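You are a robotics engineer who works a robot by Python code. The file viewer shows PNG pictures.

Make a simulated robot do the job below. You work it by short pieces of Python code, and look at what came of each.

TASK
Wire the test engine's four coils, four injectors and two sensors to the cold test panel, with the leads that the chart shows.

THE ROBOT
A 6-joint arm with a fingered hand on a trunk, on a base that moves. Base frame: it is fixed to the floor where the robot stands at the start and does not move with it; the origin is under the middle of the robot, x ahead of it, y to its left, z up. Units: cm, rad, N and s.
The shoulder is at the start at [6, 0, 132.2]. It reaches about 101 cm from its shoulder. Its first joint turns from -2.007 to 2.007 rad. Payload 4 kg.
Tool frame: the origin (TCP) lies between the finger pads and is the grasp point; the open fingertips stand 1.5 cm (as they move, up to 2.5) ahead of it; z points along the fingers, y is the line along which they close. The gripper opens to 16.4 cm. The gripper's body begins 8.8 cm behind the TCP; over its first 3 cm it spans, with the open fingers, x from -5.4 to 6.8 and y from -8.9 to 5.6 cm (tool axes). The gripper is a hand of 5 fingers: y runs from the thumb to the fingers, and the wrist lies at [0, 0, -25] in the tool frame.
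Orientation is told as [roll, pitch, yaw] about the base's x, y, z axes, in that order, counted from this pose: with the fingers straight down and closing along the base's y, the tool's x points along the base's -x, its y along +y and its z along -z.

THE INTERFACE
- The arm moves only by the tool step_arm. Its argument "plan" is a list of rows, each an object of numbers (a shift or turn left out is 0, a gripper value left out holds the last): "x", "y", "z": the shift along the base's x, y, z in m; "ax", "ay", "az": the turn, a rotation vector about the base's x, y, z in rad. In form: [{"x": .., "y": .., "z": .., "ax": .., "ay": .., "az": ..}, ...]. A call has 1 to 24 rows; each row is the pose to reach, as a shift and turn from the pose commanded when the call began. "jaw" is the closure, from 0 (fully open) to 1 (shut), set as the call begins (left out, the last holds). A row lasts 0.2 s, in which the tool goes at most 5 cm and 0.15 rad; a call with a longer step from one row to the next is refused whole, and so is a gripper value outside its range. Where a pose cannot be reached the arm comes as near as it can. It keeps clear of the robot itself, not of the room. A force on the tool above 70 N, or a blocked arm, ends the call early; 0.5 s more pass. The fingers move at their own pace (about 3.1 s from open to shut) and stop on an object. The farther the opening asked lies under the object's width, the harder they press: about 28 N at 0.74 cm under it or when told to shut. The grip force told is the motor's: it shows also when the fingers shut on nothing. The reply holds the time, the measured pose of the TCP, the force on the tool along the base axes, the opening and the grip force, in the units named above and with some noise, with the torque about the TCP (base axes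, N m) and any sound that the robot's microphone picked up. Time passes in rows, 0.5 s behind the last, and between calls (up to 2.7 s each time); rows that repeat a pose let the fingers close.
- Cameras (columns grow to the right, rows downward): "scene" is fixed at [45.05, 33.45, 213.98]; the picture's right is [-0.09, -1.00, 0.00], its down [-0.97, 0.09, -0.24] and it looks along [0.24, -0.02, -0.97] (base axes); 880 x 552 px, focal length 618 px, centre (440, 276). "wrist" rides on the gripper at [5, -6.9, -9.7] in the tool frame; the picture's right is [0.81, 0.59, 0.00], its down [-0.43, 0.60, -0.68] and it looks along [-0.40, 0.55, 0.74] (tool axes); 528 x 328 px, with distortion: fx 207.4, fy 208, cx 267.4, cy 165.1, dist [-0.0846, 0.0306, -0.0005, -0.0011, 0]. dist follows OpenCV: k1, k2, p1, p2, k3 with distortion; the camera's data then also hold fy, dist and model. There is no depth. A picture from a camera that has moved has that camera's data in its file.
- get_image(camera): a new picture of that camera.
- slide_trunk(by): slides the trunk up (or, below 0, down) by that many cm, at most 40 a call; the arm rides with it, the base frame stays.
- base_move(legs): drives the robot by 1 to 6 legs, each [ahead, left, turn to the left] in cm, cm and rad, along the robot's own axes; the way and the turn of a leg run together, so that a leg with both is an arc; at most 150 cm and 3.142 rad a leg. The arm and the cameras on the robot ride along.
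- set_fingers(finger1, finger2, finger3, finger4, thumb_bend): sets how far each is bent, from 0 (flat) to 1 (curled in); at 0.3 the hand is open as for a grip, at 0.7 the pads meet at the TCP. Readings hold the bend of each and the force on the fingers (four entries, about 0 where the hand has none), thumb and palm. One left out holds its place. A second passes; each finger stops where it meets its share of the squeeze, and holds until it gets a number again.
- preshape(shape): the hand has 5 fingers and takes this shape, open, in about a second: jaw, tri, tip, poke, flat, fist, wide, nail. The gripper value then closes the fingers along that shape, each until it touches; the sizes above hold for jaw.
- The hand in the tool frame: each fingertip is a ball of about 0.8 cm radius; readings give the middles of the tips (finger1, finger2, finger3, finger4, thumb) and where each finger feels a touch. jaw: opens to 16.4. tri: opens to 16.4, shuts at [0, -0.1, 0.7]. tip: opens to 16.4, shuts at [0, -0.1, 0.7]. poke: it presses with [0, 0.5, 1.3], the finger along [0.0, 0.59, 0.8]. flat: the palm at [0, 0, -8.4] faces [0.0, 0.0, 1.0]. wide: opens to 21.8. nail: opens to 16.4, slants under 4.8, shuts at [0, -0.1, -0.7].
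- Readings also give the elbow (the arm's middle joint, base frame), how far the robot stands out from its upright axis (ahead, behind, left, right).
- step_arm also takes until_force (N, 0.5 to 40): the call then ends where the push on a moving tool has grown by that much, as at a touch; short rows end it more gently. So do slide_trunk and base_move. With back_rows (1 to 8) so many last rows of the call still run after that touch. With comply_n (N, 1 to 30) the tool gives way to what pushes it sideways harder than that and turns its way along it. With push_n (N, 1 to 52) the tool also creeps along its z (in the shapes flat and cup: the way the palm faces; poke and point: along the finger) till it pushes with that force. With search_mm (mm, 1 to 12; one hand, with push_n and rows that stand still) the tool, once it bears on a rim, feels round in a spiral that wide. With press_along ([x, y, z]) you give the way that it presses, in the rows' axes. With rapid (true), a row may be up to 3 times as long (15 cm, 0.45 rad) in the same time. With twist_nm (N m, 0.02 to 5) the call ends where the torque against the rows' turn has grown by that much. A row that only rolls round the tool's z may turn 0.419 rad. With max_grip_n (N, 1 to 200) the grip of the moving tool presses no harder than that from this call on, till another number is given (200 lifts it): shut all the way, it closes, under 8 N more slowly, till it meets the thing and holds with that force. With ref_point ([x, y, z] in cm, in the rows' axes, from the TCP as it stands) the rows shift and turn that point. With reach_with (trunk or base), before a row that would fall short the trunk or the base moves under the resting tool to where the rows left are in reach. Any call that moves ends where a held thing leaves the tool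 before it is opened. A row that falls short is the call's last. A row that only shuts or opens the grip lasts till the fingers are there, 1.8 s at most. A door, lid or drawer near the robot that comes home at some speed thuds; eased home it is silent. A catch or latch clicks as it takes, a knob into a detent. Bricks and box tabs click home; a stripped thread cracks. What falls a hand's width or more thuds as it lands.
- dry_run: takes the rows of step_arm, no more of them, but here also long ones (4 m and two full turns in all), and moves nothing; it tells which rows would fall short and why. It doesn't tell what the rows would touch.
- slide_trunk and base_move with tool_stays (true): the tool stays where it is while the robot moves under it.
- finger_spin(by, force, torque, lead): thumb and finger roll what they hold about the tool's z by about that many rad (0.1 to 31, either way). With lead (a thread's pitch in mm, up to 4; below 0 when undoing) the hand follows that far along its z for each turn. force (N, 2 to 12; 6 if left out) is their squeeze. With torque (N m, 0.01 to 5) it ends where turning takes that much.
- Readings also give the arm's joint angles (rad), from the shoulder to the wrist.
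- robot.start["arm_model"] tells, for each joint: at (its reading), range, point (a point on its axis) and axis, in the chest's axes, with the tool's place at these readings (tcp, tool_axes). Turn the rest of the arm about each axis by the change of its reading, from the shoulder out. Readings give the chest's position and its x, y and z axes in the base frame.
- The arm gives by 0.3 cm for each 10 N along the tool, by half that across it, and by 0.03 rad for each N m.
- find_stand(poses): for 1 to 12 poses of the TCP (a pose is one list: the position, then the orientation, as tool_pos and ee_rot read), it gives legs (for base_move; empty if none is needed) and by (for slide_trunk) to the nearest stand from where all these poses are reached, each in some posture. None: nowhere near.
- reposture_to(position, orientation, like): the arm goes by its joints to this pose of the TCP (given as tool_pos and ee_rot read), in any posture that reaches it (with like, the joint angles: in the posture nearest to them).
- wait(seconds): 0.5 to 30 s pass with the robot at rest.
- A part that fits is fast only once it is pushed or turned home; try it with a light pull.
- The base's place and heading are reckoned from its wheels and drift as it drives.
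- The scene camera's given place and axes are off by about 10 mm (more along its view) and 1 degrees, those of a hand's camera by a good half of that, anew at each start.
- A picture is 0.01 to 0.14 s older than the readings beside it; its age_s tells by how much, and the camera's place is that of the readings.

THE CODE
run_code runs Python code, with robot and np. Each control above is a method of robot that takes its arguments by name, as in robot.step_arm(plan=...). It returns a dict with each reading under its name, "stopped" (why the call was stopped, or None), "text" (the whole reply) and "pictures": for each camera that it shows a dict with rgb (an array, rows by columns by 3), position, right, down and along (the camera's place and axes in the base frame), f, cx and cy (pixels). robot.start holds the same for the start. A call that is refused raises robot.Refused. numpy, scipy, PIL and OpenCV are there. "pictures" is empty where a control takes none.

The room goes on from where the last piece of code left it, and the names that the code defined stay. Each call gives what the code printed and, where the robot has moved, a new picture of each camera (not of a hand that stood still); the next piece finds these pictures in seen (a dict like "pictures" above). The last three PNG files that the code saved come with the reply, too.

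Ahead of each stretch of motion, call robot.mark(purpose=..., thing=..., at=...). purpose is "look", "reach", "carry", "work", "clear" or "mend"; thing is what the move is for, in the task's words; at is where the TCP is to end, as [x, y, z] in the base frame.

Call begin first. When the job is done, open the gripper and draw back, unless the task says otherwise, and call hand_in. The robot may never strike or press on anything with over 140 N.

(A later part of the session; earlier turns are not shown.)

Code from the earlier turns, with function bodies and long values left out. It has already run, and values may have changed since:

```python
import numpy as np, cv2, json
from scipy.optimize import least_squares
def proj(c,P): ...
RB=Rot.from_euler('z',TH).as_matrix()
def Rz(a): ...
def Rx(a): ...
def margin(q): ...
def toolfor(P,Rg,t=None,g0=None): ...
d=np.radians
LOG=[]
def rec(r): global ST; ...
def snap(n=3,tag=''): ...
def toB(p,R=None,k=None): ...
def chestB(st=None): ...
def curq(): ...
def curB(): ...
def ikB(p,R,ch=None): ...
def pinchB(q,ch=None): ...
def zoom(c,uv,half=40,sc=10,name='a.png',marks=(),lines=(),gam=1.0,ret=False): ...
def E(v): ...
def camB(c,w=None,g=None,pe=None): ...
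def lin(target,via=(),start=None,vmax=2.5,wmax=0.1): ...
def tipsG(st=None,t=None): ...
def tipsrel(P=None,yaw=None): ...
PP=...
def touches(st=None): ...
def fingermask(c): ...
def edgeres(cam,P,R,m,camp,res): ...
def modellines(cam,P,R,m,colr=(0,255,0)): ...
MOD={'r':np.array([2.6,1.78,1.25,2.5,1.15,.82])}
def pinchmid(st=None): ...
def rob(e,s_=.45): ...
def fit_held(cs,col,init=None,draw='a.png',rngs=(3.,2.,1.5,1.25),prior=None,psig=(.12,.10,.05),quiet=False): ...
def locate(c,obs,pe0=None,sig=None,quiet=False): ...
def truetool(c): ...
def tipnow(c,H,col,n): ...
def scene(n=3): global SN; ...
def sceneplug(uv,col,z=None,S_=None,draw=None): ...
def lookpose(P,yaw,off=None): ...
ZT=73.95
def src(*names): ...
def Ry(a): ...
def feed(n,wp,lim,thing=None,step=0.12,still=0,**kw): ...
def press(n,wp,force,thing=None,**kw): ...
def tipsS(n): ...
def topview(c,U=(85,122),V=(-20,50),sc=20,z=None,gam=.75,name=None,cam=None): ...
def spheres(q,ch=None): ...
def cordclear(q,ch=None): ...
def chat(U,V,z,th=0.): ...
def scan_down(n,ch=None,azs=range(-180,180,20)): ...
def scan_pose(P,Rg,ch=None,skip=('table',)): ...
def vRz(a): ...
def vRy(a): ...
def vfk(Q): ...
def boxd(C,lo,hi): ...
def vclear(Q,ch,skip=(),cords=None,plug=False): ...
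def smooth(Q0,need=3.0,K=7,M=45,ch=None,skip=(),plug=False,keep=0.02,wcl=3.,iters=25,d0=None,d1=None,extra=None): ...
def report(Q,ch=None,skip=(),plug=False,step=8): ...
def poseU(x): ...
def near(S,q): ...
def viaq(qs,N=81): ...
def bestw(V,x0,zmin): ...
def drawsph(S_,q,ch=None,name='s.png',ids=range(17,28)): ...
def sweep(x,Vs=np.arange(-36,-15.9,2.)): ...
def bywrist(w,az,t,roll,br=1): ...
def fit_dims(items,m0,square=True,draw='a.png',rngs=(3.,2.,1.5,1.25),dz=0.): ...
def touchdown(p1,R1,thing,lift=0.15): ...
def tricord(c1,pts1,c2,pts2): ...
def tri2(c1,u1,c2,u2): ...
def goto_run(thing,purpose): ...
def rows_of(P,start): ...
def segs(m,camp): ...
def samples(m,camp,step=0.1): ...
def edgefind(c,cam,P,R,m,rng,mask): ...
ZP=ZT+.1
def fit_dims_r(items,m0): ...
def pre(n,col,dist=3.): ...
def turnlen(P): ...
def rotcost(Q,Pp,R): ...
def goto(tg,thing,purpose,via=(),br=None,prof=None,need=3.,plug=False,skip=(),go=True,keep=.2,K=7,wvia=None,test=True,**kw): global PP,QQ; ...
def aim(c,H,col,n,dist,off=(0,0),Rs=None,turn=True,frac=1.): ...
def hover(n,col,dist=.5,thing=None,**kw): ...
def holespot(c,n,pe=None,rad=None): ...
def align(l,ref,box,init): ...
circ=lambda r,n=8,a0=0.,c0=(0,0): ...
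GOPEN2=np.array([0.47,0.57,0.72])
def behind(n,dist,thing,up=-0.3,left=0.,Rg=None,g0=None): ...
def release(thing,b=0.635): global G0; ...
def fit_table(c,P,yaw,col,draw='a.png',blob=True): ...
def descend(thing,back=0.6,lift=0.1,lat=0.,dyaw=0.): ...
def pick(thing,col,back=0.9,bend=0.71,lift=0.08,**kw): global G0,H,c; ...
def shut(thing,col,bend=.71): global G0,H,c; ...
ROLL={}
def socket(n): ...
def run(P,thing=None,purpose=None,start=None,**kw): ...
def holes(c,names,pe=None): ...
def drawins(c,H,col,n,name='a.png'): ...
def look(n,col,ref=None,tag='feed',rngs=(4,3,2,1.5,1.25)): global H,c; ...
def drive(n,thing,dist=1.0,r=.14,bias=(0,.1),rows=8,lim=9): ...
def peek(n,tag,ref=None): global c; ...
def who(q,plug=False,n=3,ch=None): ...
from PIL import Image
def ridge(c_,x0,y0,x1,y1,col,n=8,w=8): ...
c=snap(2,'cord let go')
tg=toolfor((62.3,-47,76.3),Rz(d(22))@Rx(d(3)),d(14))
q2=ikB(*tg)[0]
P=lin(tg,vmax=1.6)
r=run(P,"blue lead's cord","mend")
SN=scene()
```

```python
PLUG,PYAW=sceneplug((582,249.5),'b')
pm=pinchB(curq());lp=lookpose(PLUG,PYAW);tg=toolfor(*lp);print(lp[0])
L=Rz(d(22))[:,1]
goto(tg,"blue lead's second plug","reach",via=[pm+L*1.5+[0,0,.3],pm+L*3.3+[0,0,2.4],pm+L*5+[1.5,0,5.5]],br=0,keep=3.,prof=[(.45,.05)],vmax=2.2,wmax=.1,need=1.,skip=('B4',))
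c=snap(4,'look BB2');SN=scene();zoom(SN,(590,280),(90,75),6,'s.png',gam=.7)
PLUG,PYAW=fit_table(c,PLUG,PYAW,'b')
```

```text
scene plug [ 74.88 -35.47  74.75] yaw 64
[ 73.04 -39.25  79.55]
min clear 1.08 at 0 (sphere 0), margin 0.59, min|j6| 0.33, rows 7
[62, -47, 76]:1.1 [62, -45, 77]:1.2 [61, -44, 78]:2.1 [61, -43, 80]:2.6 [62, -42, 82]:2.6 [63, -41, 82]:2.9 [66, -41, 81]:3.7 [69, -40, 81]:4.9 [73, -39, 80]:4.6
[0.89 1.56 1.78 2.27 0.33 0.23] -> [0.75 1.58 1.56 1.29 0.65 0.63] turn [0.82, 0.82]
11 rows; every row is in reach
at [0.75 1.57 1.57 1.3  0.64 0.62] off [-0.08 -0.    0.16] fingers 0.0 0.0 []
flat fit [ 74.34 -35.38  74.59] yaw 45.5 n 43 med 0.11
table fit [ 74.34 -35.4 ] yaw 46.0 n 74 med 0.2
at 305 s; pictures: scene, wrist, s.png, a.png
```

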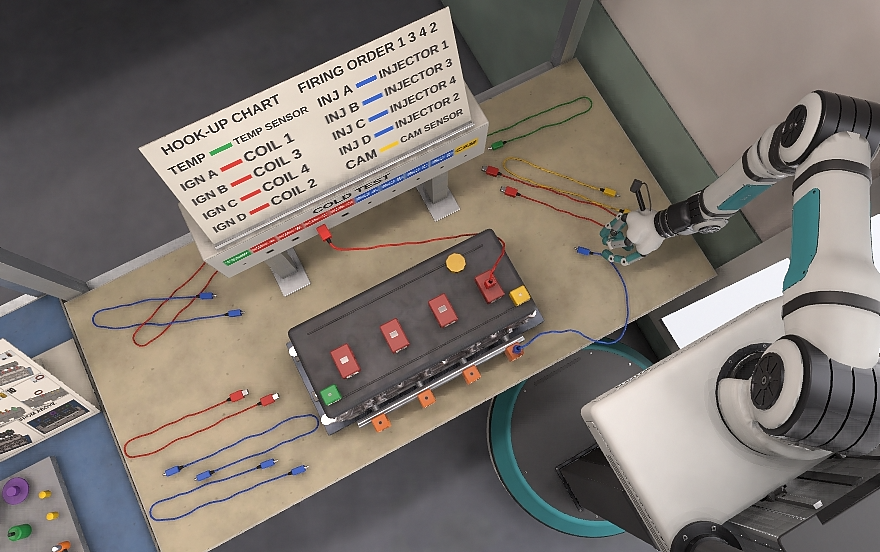

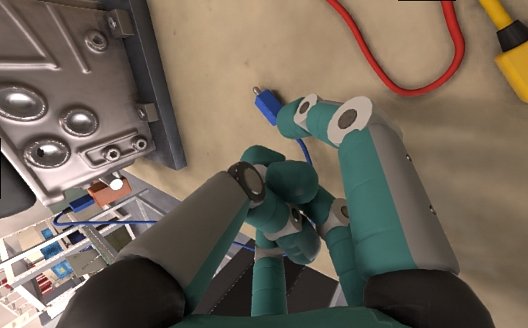

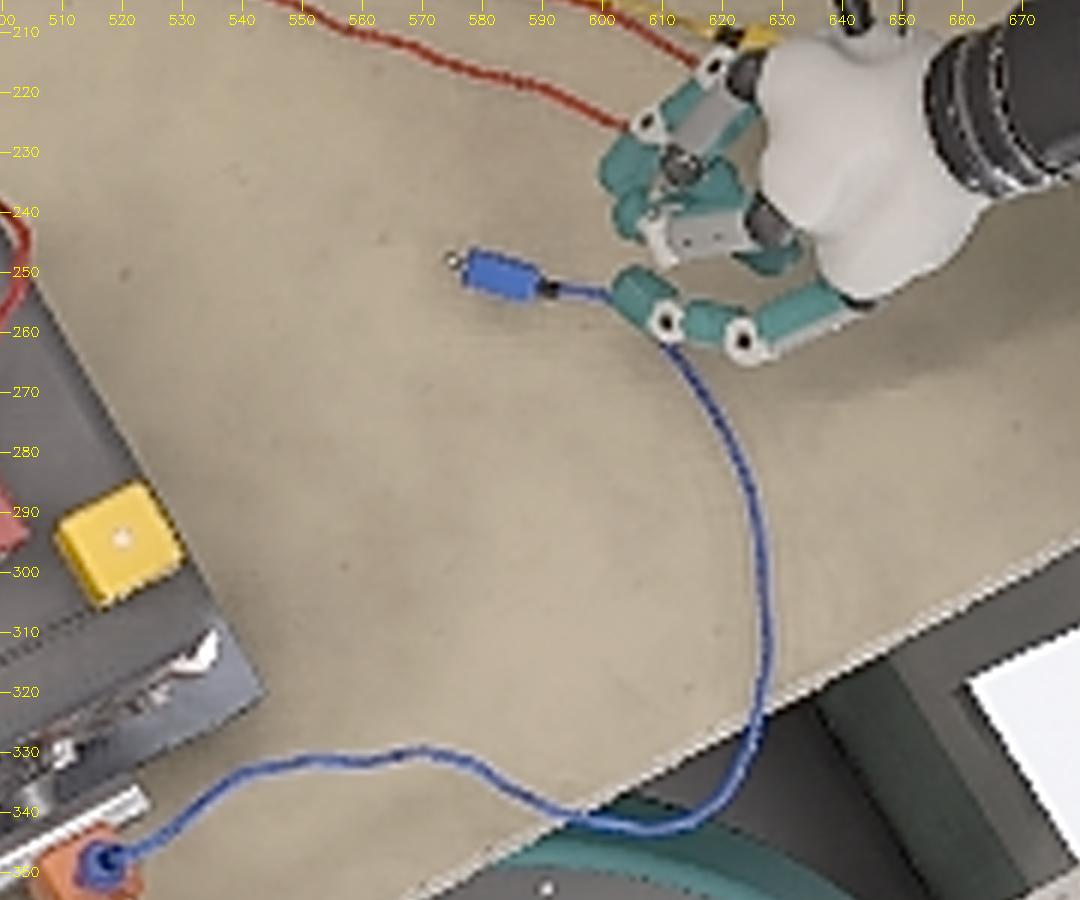

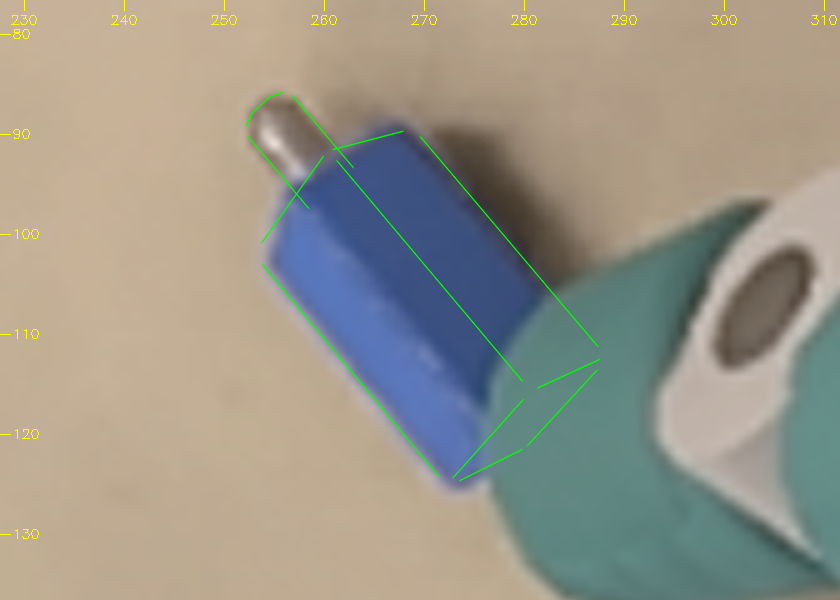

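```python
def fit_roll(c,P,yaw,col,draw='a.png',rolls=(-20,-10,0,10,20)):
    cam=camB(c);m=MOD[col];mk_=fingermask(c);best=None
    PRx=lambda x:(np.array([x[0],x[1],ZP+m[2]/2*np.cos(x[3])+(m[1]/2-.1)*np.sqrt(np.sin(x[3])**2+1e-4)]),Rz(x[2])@Rx(x[3]))
    for r0 in rolls:
        x=np.array([P[0],P[1],yaw,d(r0)])
        for rng in(3.,2.,1.5,1.25):
            F=edgefind(c,cam,*PRx(x),m,rng,mk_);o=least_squares(lambda x:rob(edgeres(cam,*PRx(x),m,*F)),x);x=o.x
        e=edgeres(cam,*PRx(x),m,*F);w=np.array([r_[4] for r_ in F[1]]);sc=(w*np.exp(-(e/w/.6)**2)).sum()
        if best is None or sc>best[0]: best=(sc,x)
    x=best[1];print('fit',x[:2].round(2),'yaw,roll',np.degrees(x[2:]).round(1),'score %.0f'%best[0])
    if draw: zoom(c,proj(cam,PRx(x)[0]),(42,30),10,draw,gam=.7,lines=modellines(cam,*PRx(x),m))
    return PRx(x)[0],x[2],x[3]
PLUG,PYAW,PROLL=fit_roll(c,PLUG,PYAW,'b')
print(sceneplug((583,250.5),'b'))
```

```text
fit [ 74.36 -35.53] yaw,roll [ 46. -28.] score 60
scene plug [ 74.46 -35.6   74.75] yaw 50
(array([ 74.46, -35.6 ,  74.75]), np.float64(0.8726646259971647))
at 305 s; pictures: a.png
```

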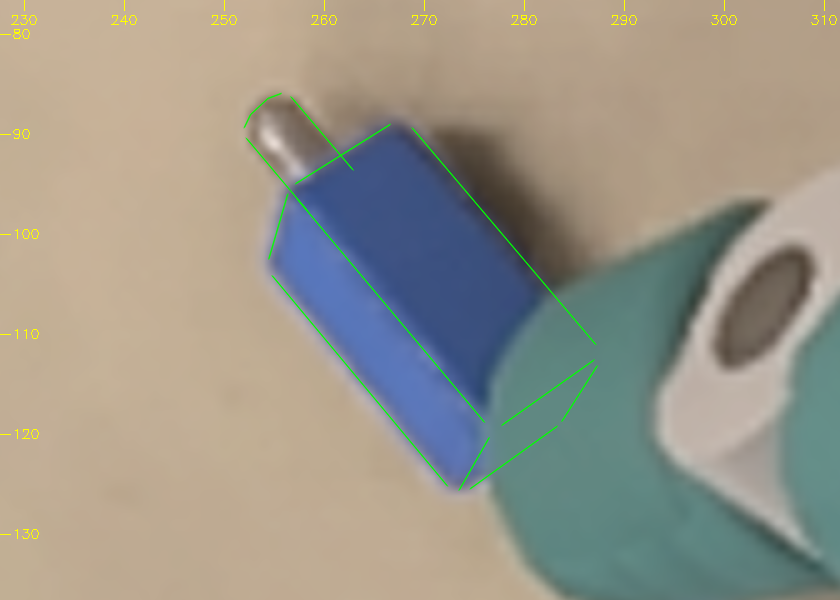

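```python
def grasp_pose(P,yaw,back=0.6,h=1.0):
    mid,Tg=tipsG();roll=-0.5*np.arctan2(Tg[2,2]-Tg[0,2],Tg[2,1]-Tg[0,1])+GROLL
    return toolfor(np.array([P[0],P[1],ZT+h])-back*Rz(yaw)[:,0],Rz(yaw)@Rx(roll),g0=mid)
GROLL=d(-4);PLUG=PLUG+[.03,-.03,0];PYAW=d(47)
q=descend("blue lead's second plug",back=.85,lift=.08);GROLL=0.
c=snap(3,'astride BB');P2,y2,r2=fit_roll(c,PLUG,PYAW,'b',rolls=(-28,-15));T=curB()[0]+np.array(ST['fingertips'])@curB()[1].T;print(((T[[0,2]]-[P2[0],P2[1],ZT])@Rz(y2)).round(2))
```

```text
fingers [0.0, 0.1, 1.7, 0.0, 0.0, 0.0] ['a touch in row 5; it went on from row 8']
tips f1,f3 (fwd,left,above table) [[-0.85, -2.09, 1.34], [-1.1, 2.2, 0.84]]
fit [ 74.31 -35.53] yaw,roll [ 45.9 -27.3] score 39
[[-0.77 -2.19  1.34]
 [-1.1   2.1   0.84]]
at 309 s; pictures: scene, wrist, a.png
```

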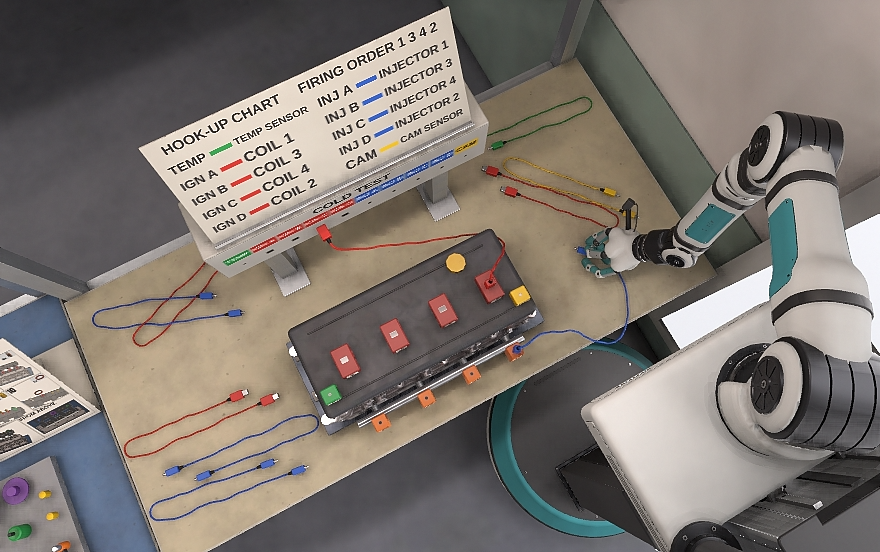

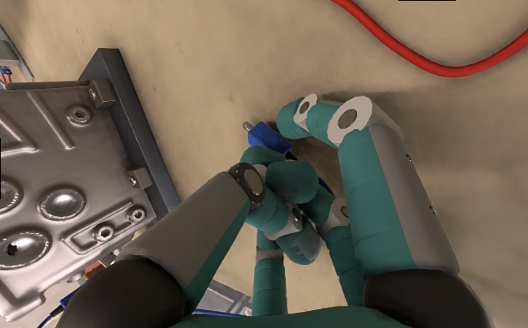

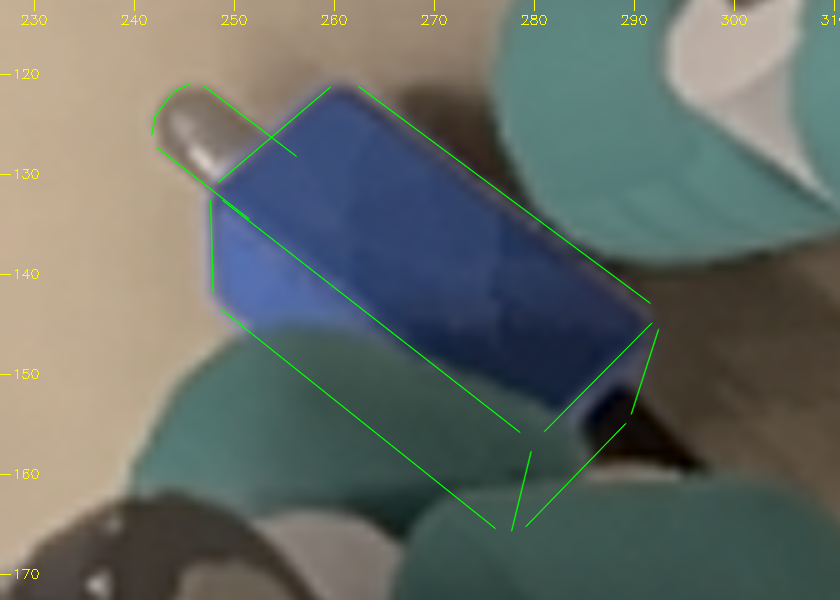

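```python
def rollabout(a,dz=0.,fw=0.,lat=0.):
    p,R=curB();mid=p+R@np.array(tipsG()[0]);Rg=Rz(PYAW);A=Rg@Rx(a)@Rg.T;return mid+A@(p-mid)+Rg@[fw,lat,dz],A@R
tg=rollabout(d(4.5),dz=-.02,fw=.05)
r=run([tg],"blue lead's second plug","reach");q=tipsrel();print(r['finger forces'])
if max(r['finger forces'])<.4 and q[:2,2].max()<1.3: shut("blue lead's second plug",'b',.715);t=touches(ST);print(np.linalg.norm(np.array(t[0])-t[2]))
```

```text
tips f1,f3 (fwd,left,above table) [[-0.74, -2.22, 1.14], [-0.65, 1.77, 1.18]]
[0.0, 0.0, 0.0, 0.0, 0.0, 0.0]
bend [0.65, 0.81, 0.66, 0.91, 1.0] fingers [8.8, 0.0, 6.0, 0.1, 0.0, 0.0]
tips f1,f3 (fwd,left,above table) [[-0.36, -1.52, 1.02], [-0.25, 1.16, 1.24]]
held: centre [-0.06 -0.   -0.09] roll,pitch,yaw [ 0.5 -0.8  2.1] sd [3.5 3.2 2.2] tip [ 2.24  0.08 -0.06] score 5
1.6130406070524077
at 311 s; pictures: scene, wrist, a.png
```

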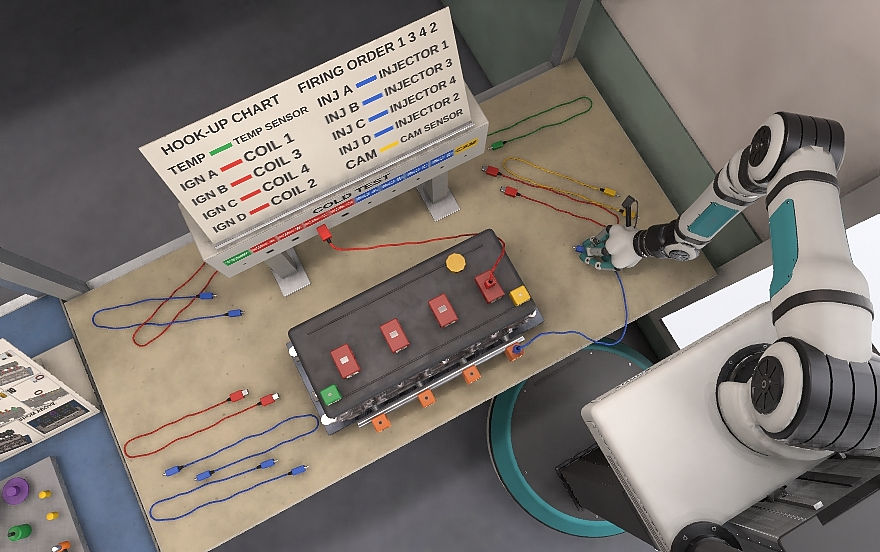

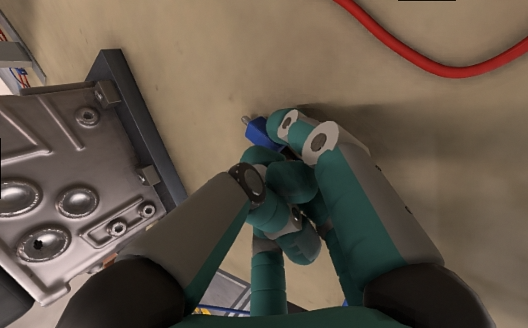

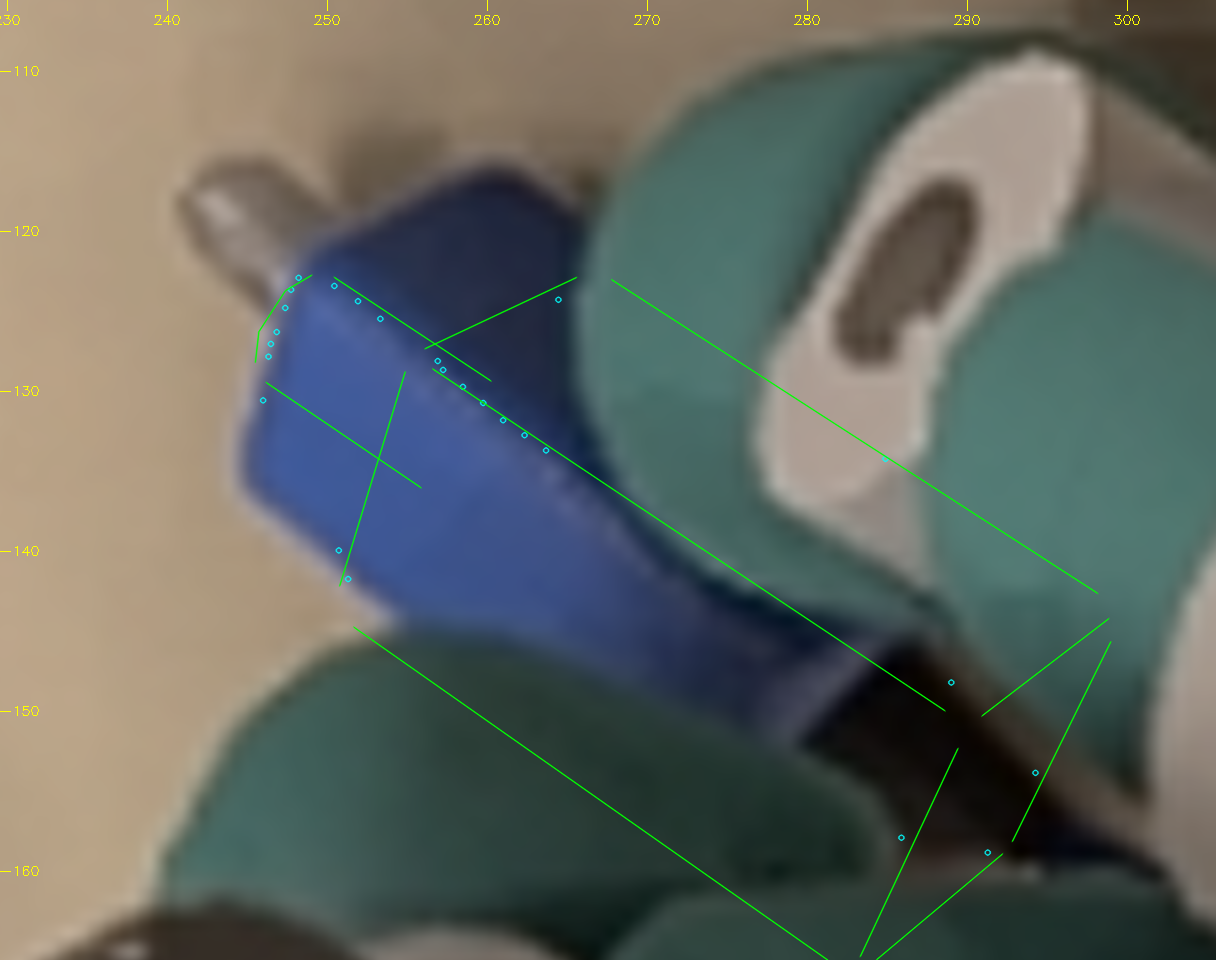

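```python
H=fit_held(c,'b',rngs=(4,3,2,1.5,1.25),psig=(.2,.12,.08));print(touches(ST))
ROLL['pINJC']=0
for roll in(0,-10,-18,-25):
    ROLL['pINJC']=roll
    print(roll,[(q.round(2).tolist(),round(margin(q),2),who(q,plug=True,n=2)) for q in ikB(*pre('pINJC','b',-0.3))])
```

```text
held: centre [ 0.6  -0.03 -0.14] roll,pitch,yaw [-6.   2.2 -1.7] sd [1.9 1.9 1.6] tip [ 2.9  -0.11 -0.22] score 32
[[0.99, -0.19, 1.46], None, [-0.38, 0.46, 0.91], None, None]
0 [([-0.47, 0.93, 1.88, -2.28, 0.38, 0.2], 0.58, [(-0.2, 'panel', 27), (4.4, 'chart0', 15)]), ([-0.47, 0.93, 1.88, 0.86, -0.38, -2.94], 0.06, [(-0.2, 'panel', 27), (4.4, 'chart0', 15)])]
-10 [([-0.53, 0.96, 1.81, -1.86, 0.47, -0.25], 0.76, [(-0.2, 'panel', 27), (4.6, 'chart0', 8)]), ([-0.53, 0.96, 1.81, 1.29, -0.47, 2.89], 0.12, [(-0.2, 'panel', 27), (4.6, 'chart0', 8)])]
-18 [([-0.58, 1.0, 1.75, -1.64, 0.58, -0.5], 0.82, [(-0.2, 'panel', 27), (4.6, 'chart0', 8)]), ([-0.58, 1.0, 1.75, 1.5, -0.58, 2.64], 0.36, [(-0.2, 'panel', 27), (4.6, 'chart0', 8)])]
-25 [([-0.62, 1.04, 1.68, -1.52, 0.68, -0.66], 0.73, [(-0.2, 'panel', 27), (4.7, 'chart0', 8)]), ([-0.62, 1.04, 1.68, 1.62, -0.68, 2.48], 0.52, [(-0.2, 'panel', 27), (4.7, 'chart0', 8)])]
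at 311 s; pictures: a.png
```

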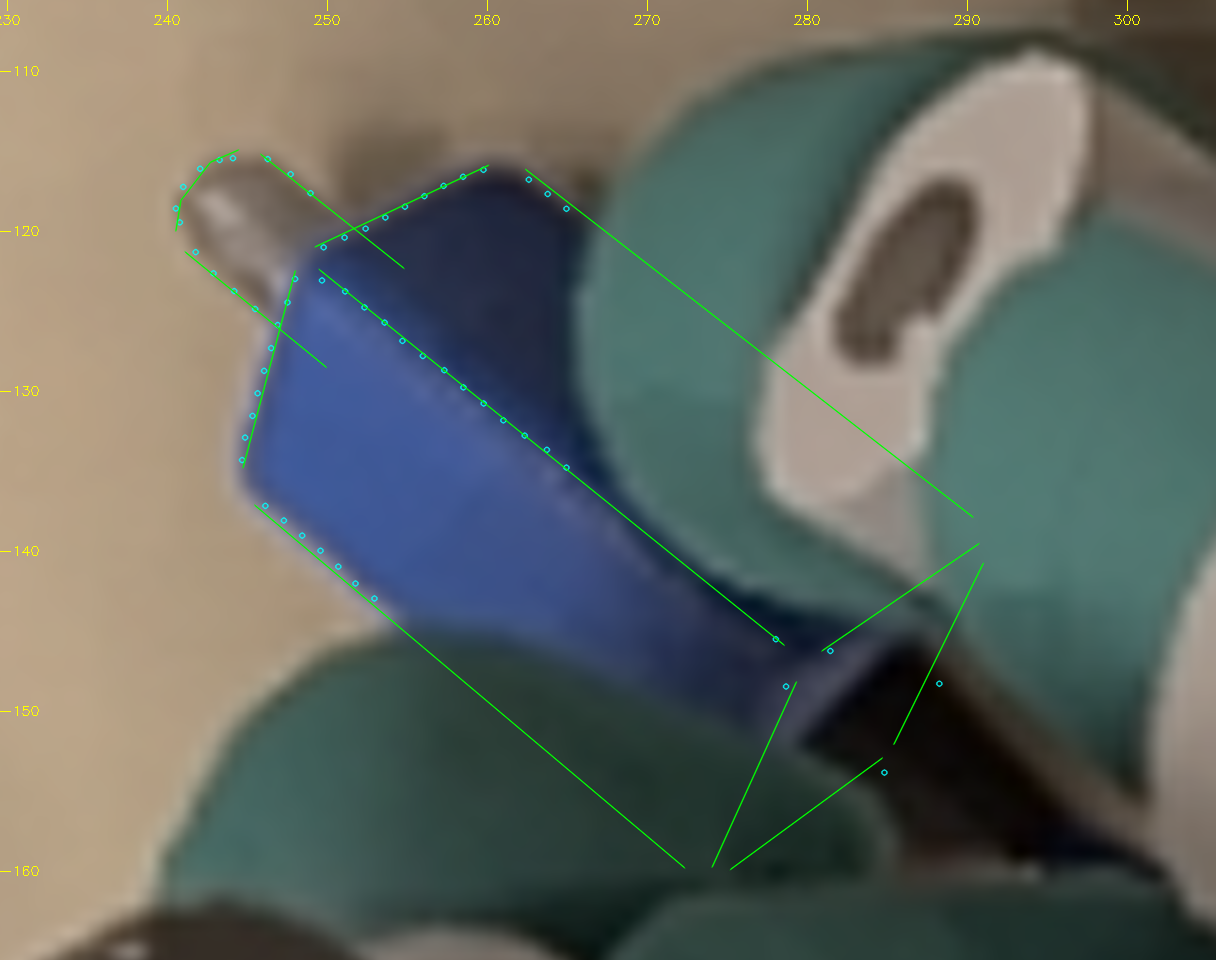

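```python
la=[l for l in LOG if l['tag']=='arc INJC'][-1];print(la['st']['joint angles'],toB(np.array(la['st']['tool_pos']),np.eye(3),k=1)[0].round(1))
ROLL['pINJC']=-19;pm=pinchB(curq())
tg=pre('pINJC','b',3.)
goto(tg,"blue lead's second plug","carry",via=[pm+[0,0,5],(74,-32,105),(74,-22,131),(76,-10,139.5),(83,-3,131),(89,-3.5,113)],br=1,keep=1.,prof=[(.08,.01),(.85,.97)],plug=True,K=9,vmax=4.2,wmax=.13,need=3.,skip=('B4',),test=False)
Pp=vclear(QQ,chestB())[1];print(np.linalg.norm(Pp-[60.9,-7.9,89],axis=1).max().round(1));print(QQ[::10].round(2),len(PP))
```

```text
[-0.222, -0.031, 0.0, 2.4, 2.704, -0.454, 0.853] [ 79.8 -20.5 131.2]
min clear 0.14 at 0 (sphere 0), margin 0.14, min|j6| 0.02, rows 28
[74, -36, 75]:0.1 [74, -35, 87]:5.5 [74, -32, 103]:15.7 [74, -28, 119]:19.2 [74, -21, 132]:24.1 [76, -10, 139]:23.6 [83, -3, 131]:12.9 [88, -3, 117]:4.8 [92, -4, 105]:3.1
[0.69 1.7  1.54 1.74 0.66 0.5 ] -> [-0.62  0.97  1.83  1.47 -0.61  2.72] turn [1.49, 0.89]
52.7
[[ 0.69  1.7   1.54  1.74  0.66  0.5 ]
 [ 0.51  1.27  2.    2.18  0.46  0.38]
 [ 0.23  0.73  2.35  2.55  0.13  0.43]
 [-0.06  0.24  2.42  2.7  -0.4   0.62]
 [-0.34 -0.09  2.38  2.71 -0.78  0.89]
 [-0.62 -0.09  2.21  2.63 -0.93  1.24]
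 [-0.7   0.27  2.06  2.36 -0.76  1.66]
 [-0.66  0.64  1.97  1.94 -0.62  2.18]
 [-0.62  0.97  1.83  1.47 -0.61  2.72]] 29
at 311 s; pictures: none, as the robot has not moved
```

```python
idx=np.unique(np.linspace(0,len(PP)-1,24).round().astype(int));t=robot.dry_run(plan=rows_of([PP[i] for i in idx],curB()))['text'].split('\n')[0];print(t)
if t.startswith('every'):
    r=goto_run("blue lead's second plug","carry");print(r['bend'],r['wrist_force'])
    c=snap(4,'pre INJC 2');H=fit_held(c,'b',init=H,draw=None,rngs=(4,3,2,1.5,1.25));locate(c,holes(c,['pINJC','pINJD']));tipnow(c,H,'b','pINJC');drawins(c,H,'b','pINJC')
```

```text
every row is in reach
at [-0.62  0.96  1.85  1.46 -0.6   2.72] off [-0.04 -0.05  0.02] fingers 5.1 5.1 []
[0.65, 0.81, 0.67, 0.91, 1.0] [-0.3, 0.5, -0.4]
held: centre [ 0.75 -0.02 -0.26] roll,pitch,yaw [ 4.5 -0.9 -3.2] sd [1.8 2.2 1.5] tip [ 3.04 -0.15 -0.23] score 35
pINJC [212.4  98.9] pred [212.3  97. ] area 38.8125
pINJD [243.2  27.5] pred [243.2  25.2] area 55.1875
pose error [ 0.06 -0.12  0.01] [-0.02 -0.   -0.  ] res [ 0. -0. -0. -0.]
tip in socket frame (along,left,up) [-2.92 -0.23 -0.01] roll,pitch,yaw [ 4.7 -0.5 -3.3]
at 319 s; pictures: scene, wrist, a.png
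```

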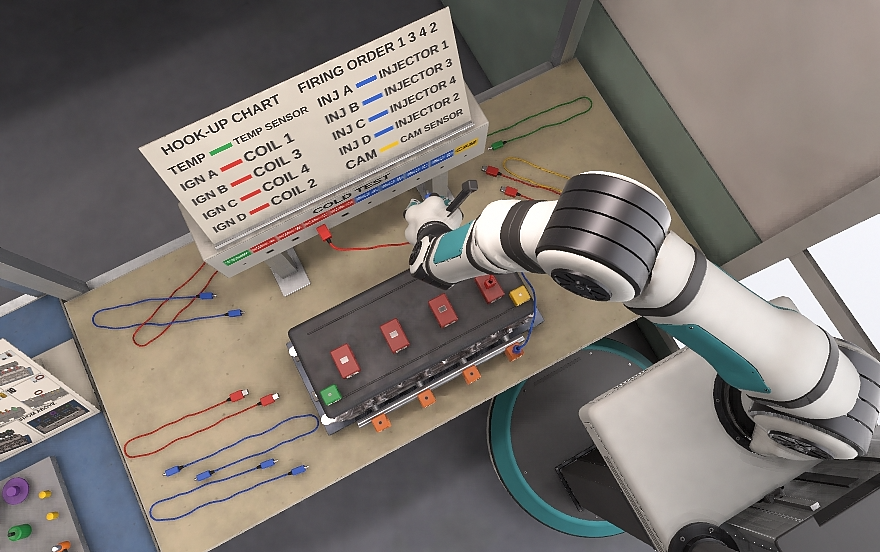

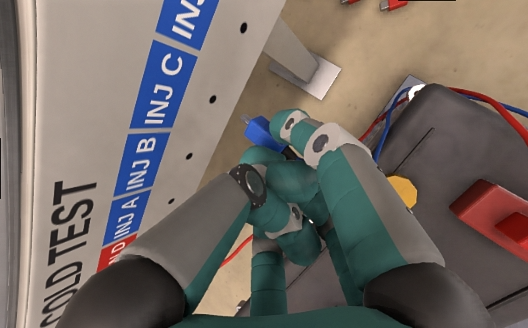

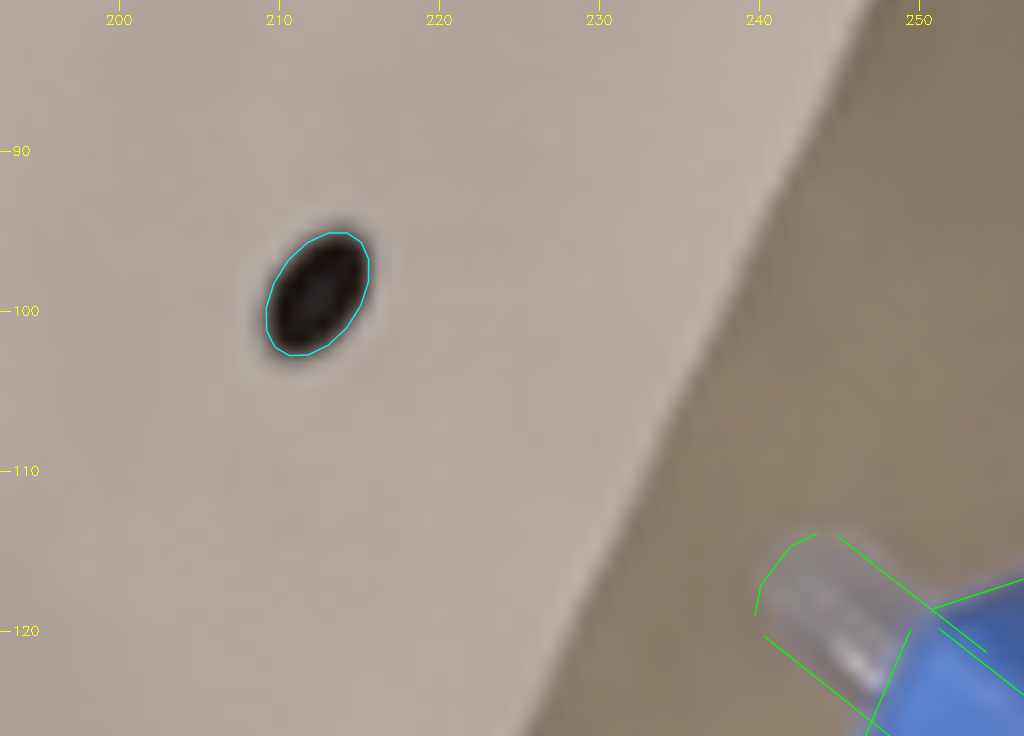

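```python
TH="blue lead's second plug";N='pINJC'
r=hover(N,'b',dist=.4,thing=TH);print(curq().round(2),r['finger forces'])
look(N,'b',ref=['pINJC','pINJD'],tag='hover')
```

```text
Traceback (most recent call last):
  File "code148", line 10, in hover
    tg=aim(c,H,col,n,dist,**kw);ax=socket(n)[1][:,0];P=lin((tg[0]-.7*ax,tg[1]),vmax=1.2,wmax=.06)+[(tg[0]-.3*ax,tg[1]),tg]
  File "code148", line 3, in aim
    p,R=truetool(c);t,Rp=heldtip(H,col);S_,Rs0=socket(n);Rs=Rs0 if Rs is None else Rs
        ~~~~~~~~^^^
  File "code53", line 9, in truetool
    camB(c);p,R=toB(*c['tm'],k=c['stand']);pe=c.get('pe',np.zeros(6));return p+pe[:3],E(pe[3:])@R
    ~~~~^^^
  File "code21", line 58, in camB
    p,R=c['tm'];A=Rz(-TH+g[2]);p=A@p+[g[0],g[1],0];R=A@R
                     ^^^
TypeError: bad operand type for unary -: 'str'
at 319 s; pictures: none, as the robot has not moved
```

```python
import linecache
TH=np.arctan2(12.23,29.24);print(np.abs(RB-Rz(TH)).max(),pinchB(curq()))
WHAT="blue lead's second plug";SK='pINJC'
r=hover(SK,'b',dist=.4,thing=WHAT);print(curq().round(2),r['finger forces'])
look(SK,'b',ref=['pINJC','pINJD'],tag='hover');
```

```text
2.220446049250313e-16 [ 91.43  -4.08 105.36]
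[-0.58  0.97  1.79  1.47 -0.56  2.62] [5.1, 0.0, 5.1, 0.0, 0.1, 0.1]
held: centre [ 0.74 -0.03 -0.22] roll,pitch,yaw [ 4.3 -1.6 -3.3] sd [1.9 2.2 1.5] tip [ 3.04 -0.16 -0.16] score 35
pINJC [239.  112.6] pred [240.6 112.9] area 34.125
pINJD [279.   39.8] pred [280.8  40.1] area 49.75
tip in socket frame (along,left,up) [-0.37  0.05  0.11] roll,pitch,yaw [ 4.4 -0.9 -0.5]
at 320 s; pictures: scene, wrist, a.png
```

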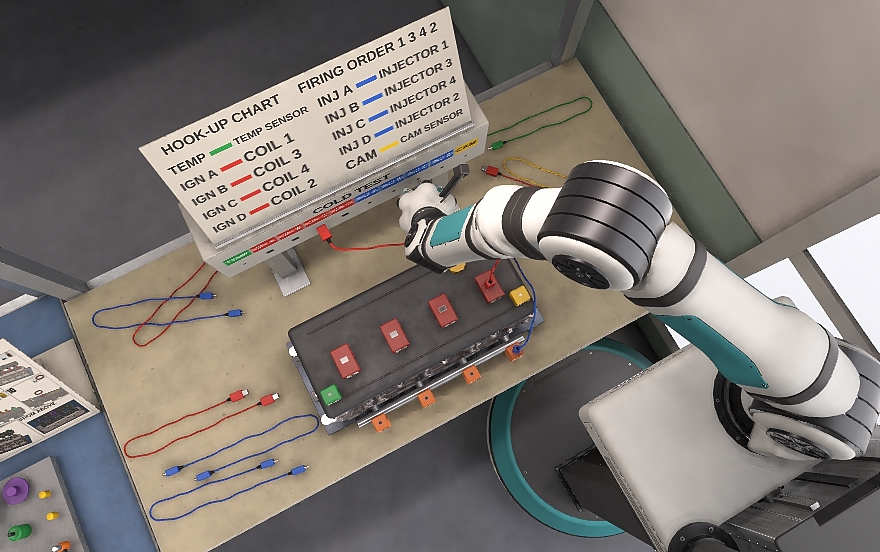

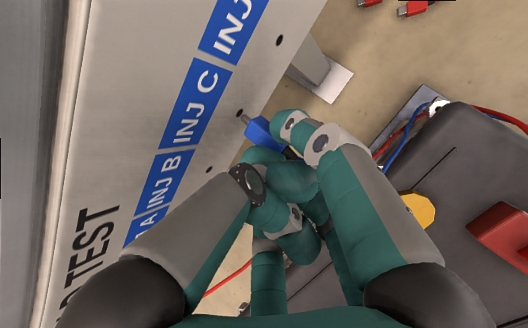

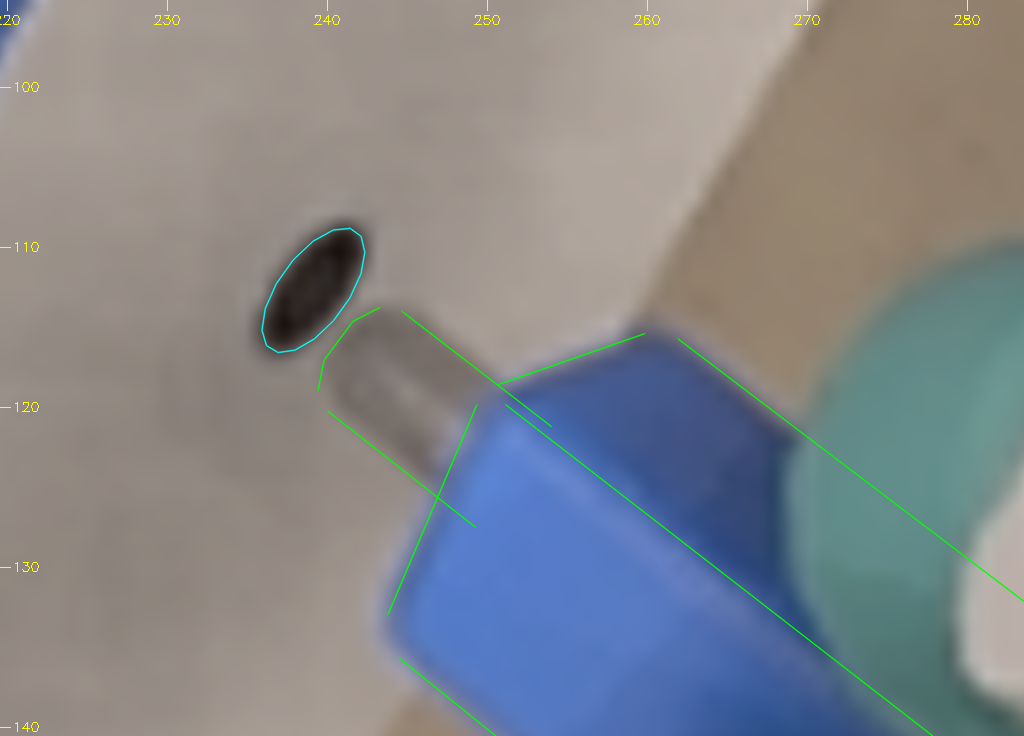

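```python
ks=sorted([k for k in linecache.cache if k.startswith('code')],key=lambda k:int(k[4:]))
e=np.array([-0.37,0.05,0.11]);lat=(-e[1],-e[2]+.01)
feed(SK,[(.25,*lat),(-e[0]+.85,*lat)],4.0,"blue lead's plug into INJ C",step=.14)
look(SK,'b',ref=['pINJD']);
```

```text
moved [ 0.84 -0.1  -0.09] force [-2.2  0.1 -0.7] fingers 5.3 5.3 ['stopped in row 9: the force on the tool changed by as much as was asked; the commanded pos']
held: centre [ 0.68  0.   -0.16] roll,pitch,yaw [ 4.5  0.7 -0.8] sd [1.9 2.3 1.4] tip [ 2.98 -0.03 -0.19] score 33
pINJD [288.3  45.9] pred [287.9  47.4] area 46.3125
tip in socket frame (along,left,up) [ 0.27  0.12 -0.13] roll,pitch,yaw [4.6 1.3 2.1]
at 323 s; pictures: scene, wrist, a.png
```

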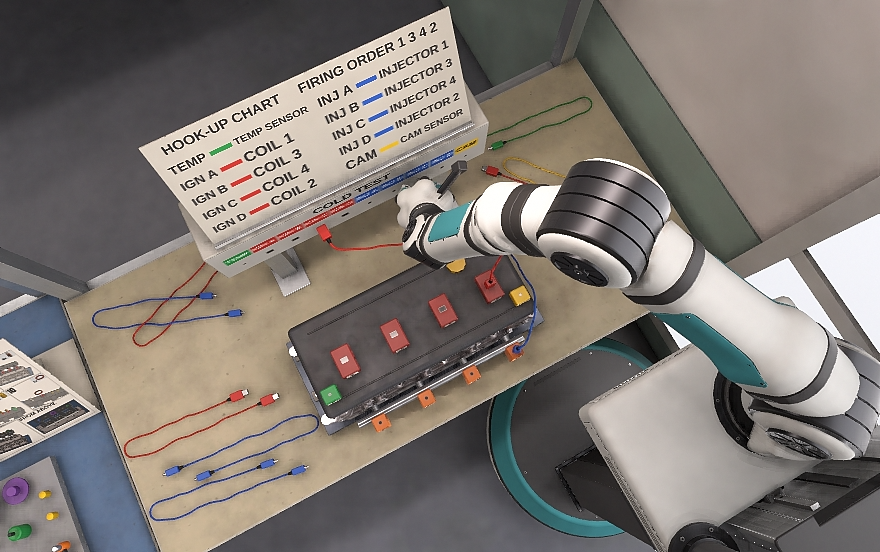

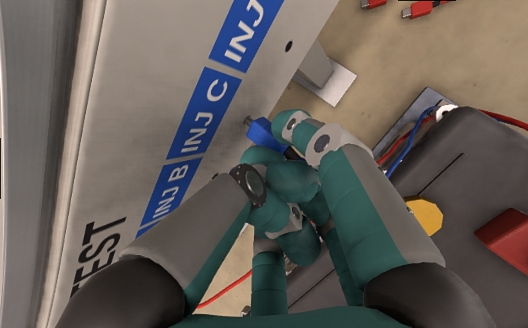

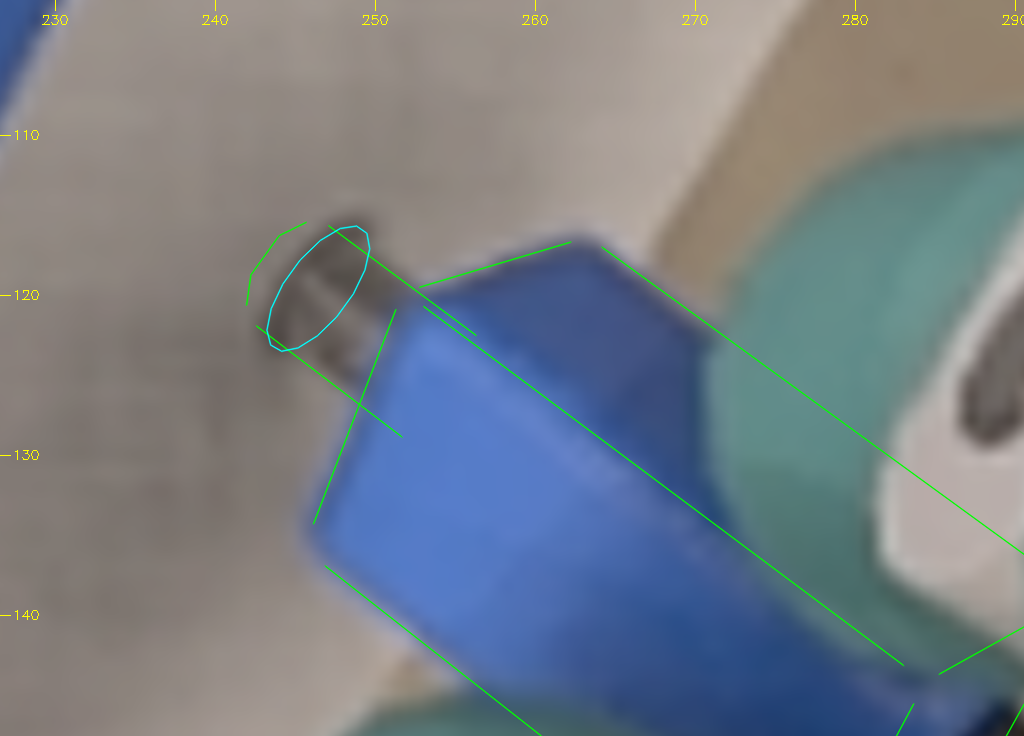

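```python
feed(SK,[(.3,.08,0),(.7,.1,0.)],6.0,"blue lead's plug into INJ C",step=.12,still=1)
look(SK,'b',ref=['pINJD']);
```

```text
moved [ 0.52  0.12 -0.13] force [-4.2 -0.4 -0.7] fingers 5.8 5.2 []
held: centre [ 0.77  0.04 -0.37] roll,pitch,yaw [ 2.5 -1.5  1.8] sd [2.4 4.3 2.1] tip [ 3.07  0.11 -0.3 ] score 15
pINJD [296.2  49.8] pred [295.6  49.3] area 44.0625
tip in socket frame (along,left,up) [ 0.92  0.37 -0.34] roll,pitch,yaw [ 2.7 -0.8  4.7]
at 324 s; pictures: scene, wrist, a.png
```

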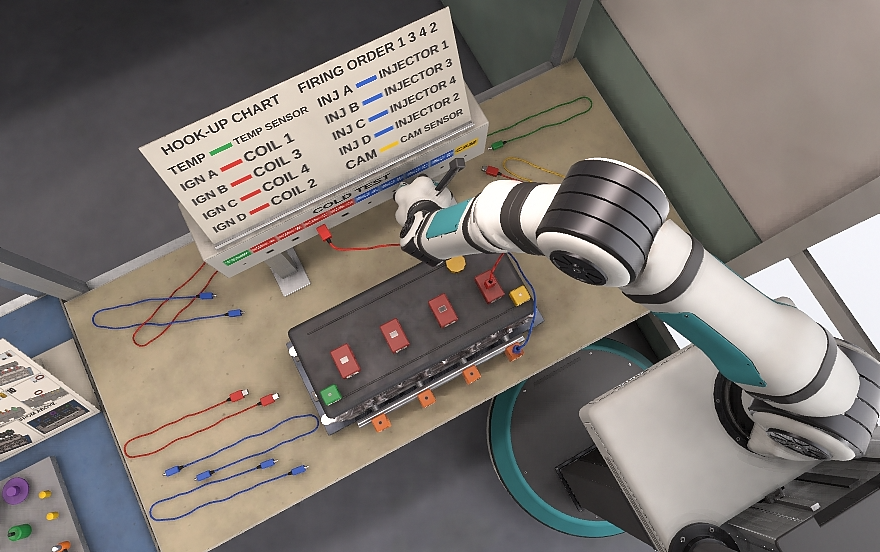

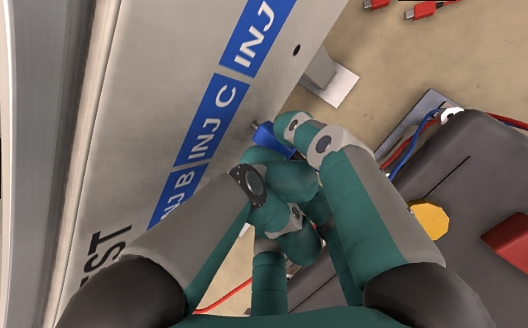

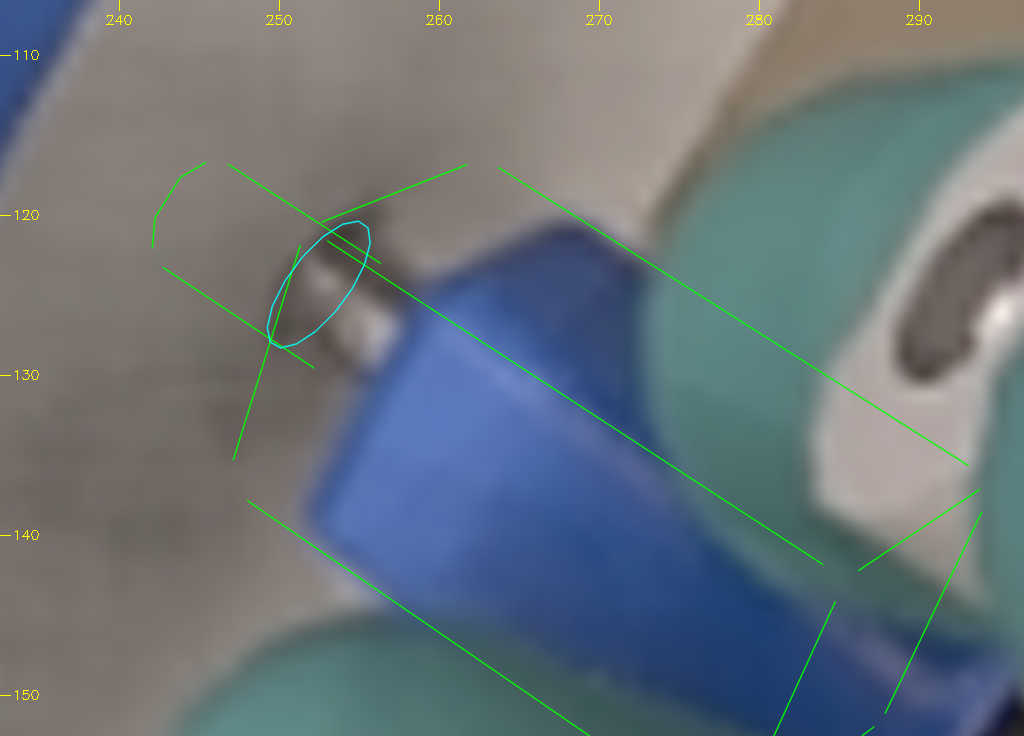

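```python
def fit_in(c,n,col,draw='a.png',d0s=(.1,.35,.6,.85),quiet=False,ret=False,roll0=0.):
    """plug whose pin passes the mouth's centre: depth, roll, pitch, yaw"""
    cam=camB(c,pe=c.get('pe'));S_,Rs=socket(n);m=MOD[col].copy();mk_=fingermask(c);best=None
    def PRx(x):
        Rp=Rs@E(x[1:4]);return S_+Rs@[0,x[4],x[5]]+Rp[:,0]*(x[0]-m[3]),Rp
    sig=np.array([1,.25,.15,.15,.06,.06])
    for d0 in d0s:
        x=np.array([d0,roll0,0,0,0,0.]);x0=x.copy()
        for rng in(3.,2.,1.5,1.25):
            m2=m.copy();F=edgefind(c,cam,*PRx(x),m,rng,mk_)
            keep=[k for k,r_ in enumerate(F[1]) if F[0][r_[0]][2]=='b'];F=(F[0],[F[1][k] for k in keep])
            o=least_squares(lambda x:np.r_[rob(edgeres(cam,*PRx(x),m,*F)),.7*((x-x0)/sig)],x,max_nfev=15);x=o.x
        e=edgeres(cam,*PRx(x),m,*F);w=np.array([r_[4] for r_ in F[1]]);sc=(w*np.exp(-(e/w/.6)**2)).sum()
        if best is None or sc>best[0]: best=(sc,x)
    sc,x=best;Pp,Rp=PRx(x);p,R=truetool(c);mid=p+R@pinchmid(c['st'])
    if not quiet: print(c['tag'],'depth %.2f'%x[0],'roll,pitch,yaw',np.degrees(x[1:4]).round(1),'off',x[4:].round(2),'pinch on plug',((mid-Pp)@Rp).round(2),'score %.0f'%sc)
    if draw or ret:
        im=zoom(c,proj(cam,S_)+[15,8],(30,22),9 if ret else 16,None if ret else draw,gam=.7,ret=True,lines=modellines(cam,Pp,Rp,m),marks=[proj(cam,S_)])
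        if ret: return x,im
    return x
print([(i,l['tag'],'pe' in l) for i,l in enumerate(LOG) if 'i4' in l['tag'] or 'INJC' in l['tag']])
```

```text
[(61, 'pre i4', True), (62, 'hover i4', True), (63, 'feed i4', True), (64, 'feed i4', True), (65, 'feed i4', True), (66, 'feed i4', True), (67, 'feed i4', True), (68, 'behind i4', True), (69, 'home i4', True), (72, 'arc INJC', False), (73, 'pre INJC', True), (74, 'hover INJC', True), (75, 'feed pINJC', True), (76, 'drive pINJC', True), (77, 'firm pINJC', True), (78, 'out INJC', True), (98, 'pre INJC 2', True), (99, 'hover pINJC', True), (100, 'feed pINJC', True), (101, 'feed pINJC', True)]
at 324 s; pictures: none, as the robot has not moved
```

```python
ims=[]
for i,n in[(63,'i4'),(64,'i4'),(65,'i4'),(66,'i4'),(67,'i4'),(68,'i4'),(69,'i4'),(100,'pINJC'),(101,'pINJC')]:
    x,im=fit_in(LOG[i],n,'b',ret=True);ims.append(im)
Image.fromarray(np.vstack([np.hstack(ims[k:k+3]) for k in(0,3,6)])).save('a.png')
```

```text
Traceback (most recent call last):
  File "code228", line 3, in <module>
    x,im=fit_in(LOG[i],n,'b',ret=True);ims.append(im)
         ~~~~~~^^^^^^^^^^^^^^^^^^^^^^^
  File "code227", line 11, in fit_in
    keep=[k for k,r_ in enumerate(F[1]) if F[0][r_[0]][2]=='b'];F=(F[0],[F[1][k] for k in keep])
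                                           ~~~~~~~~~~~^^^
IndexError: invalid index to scalar variable.
at 324 s; pictures: none, as the robot has not moved
```

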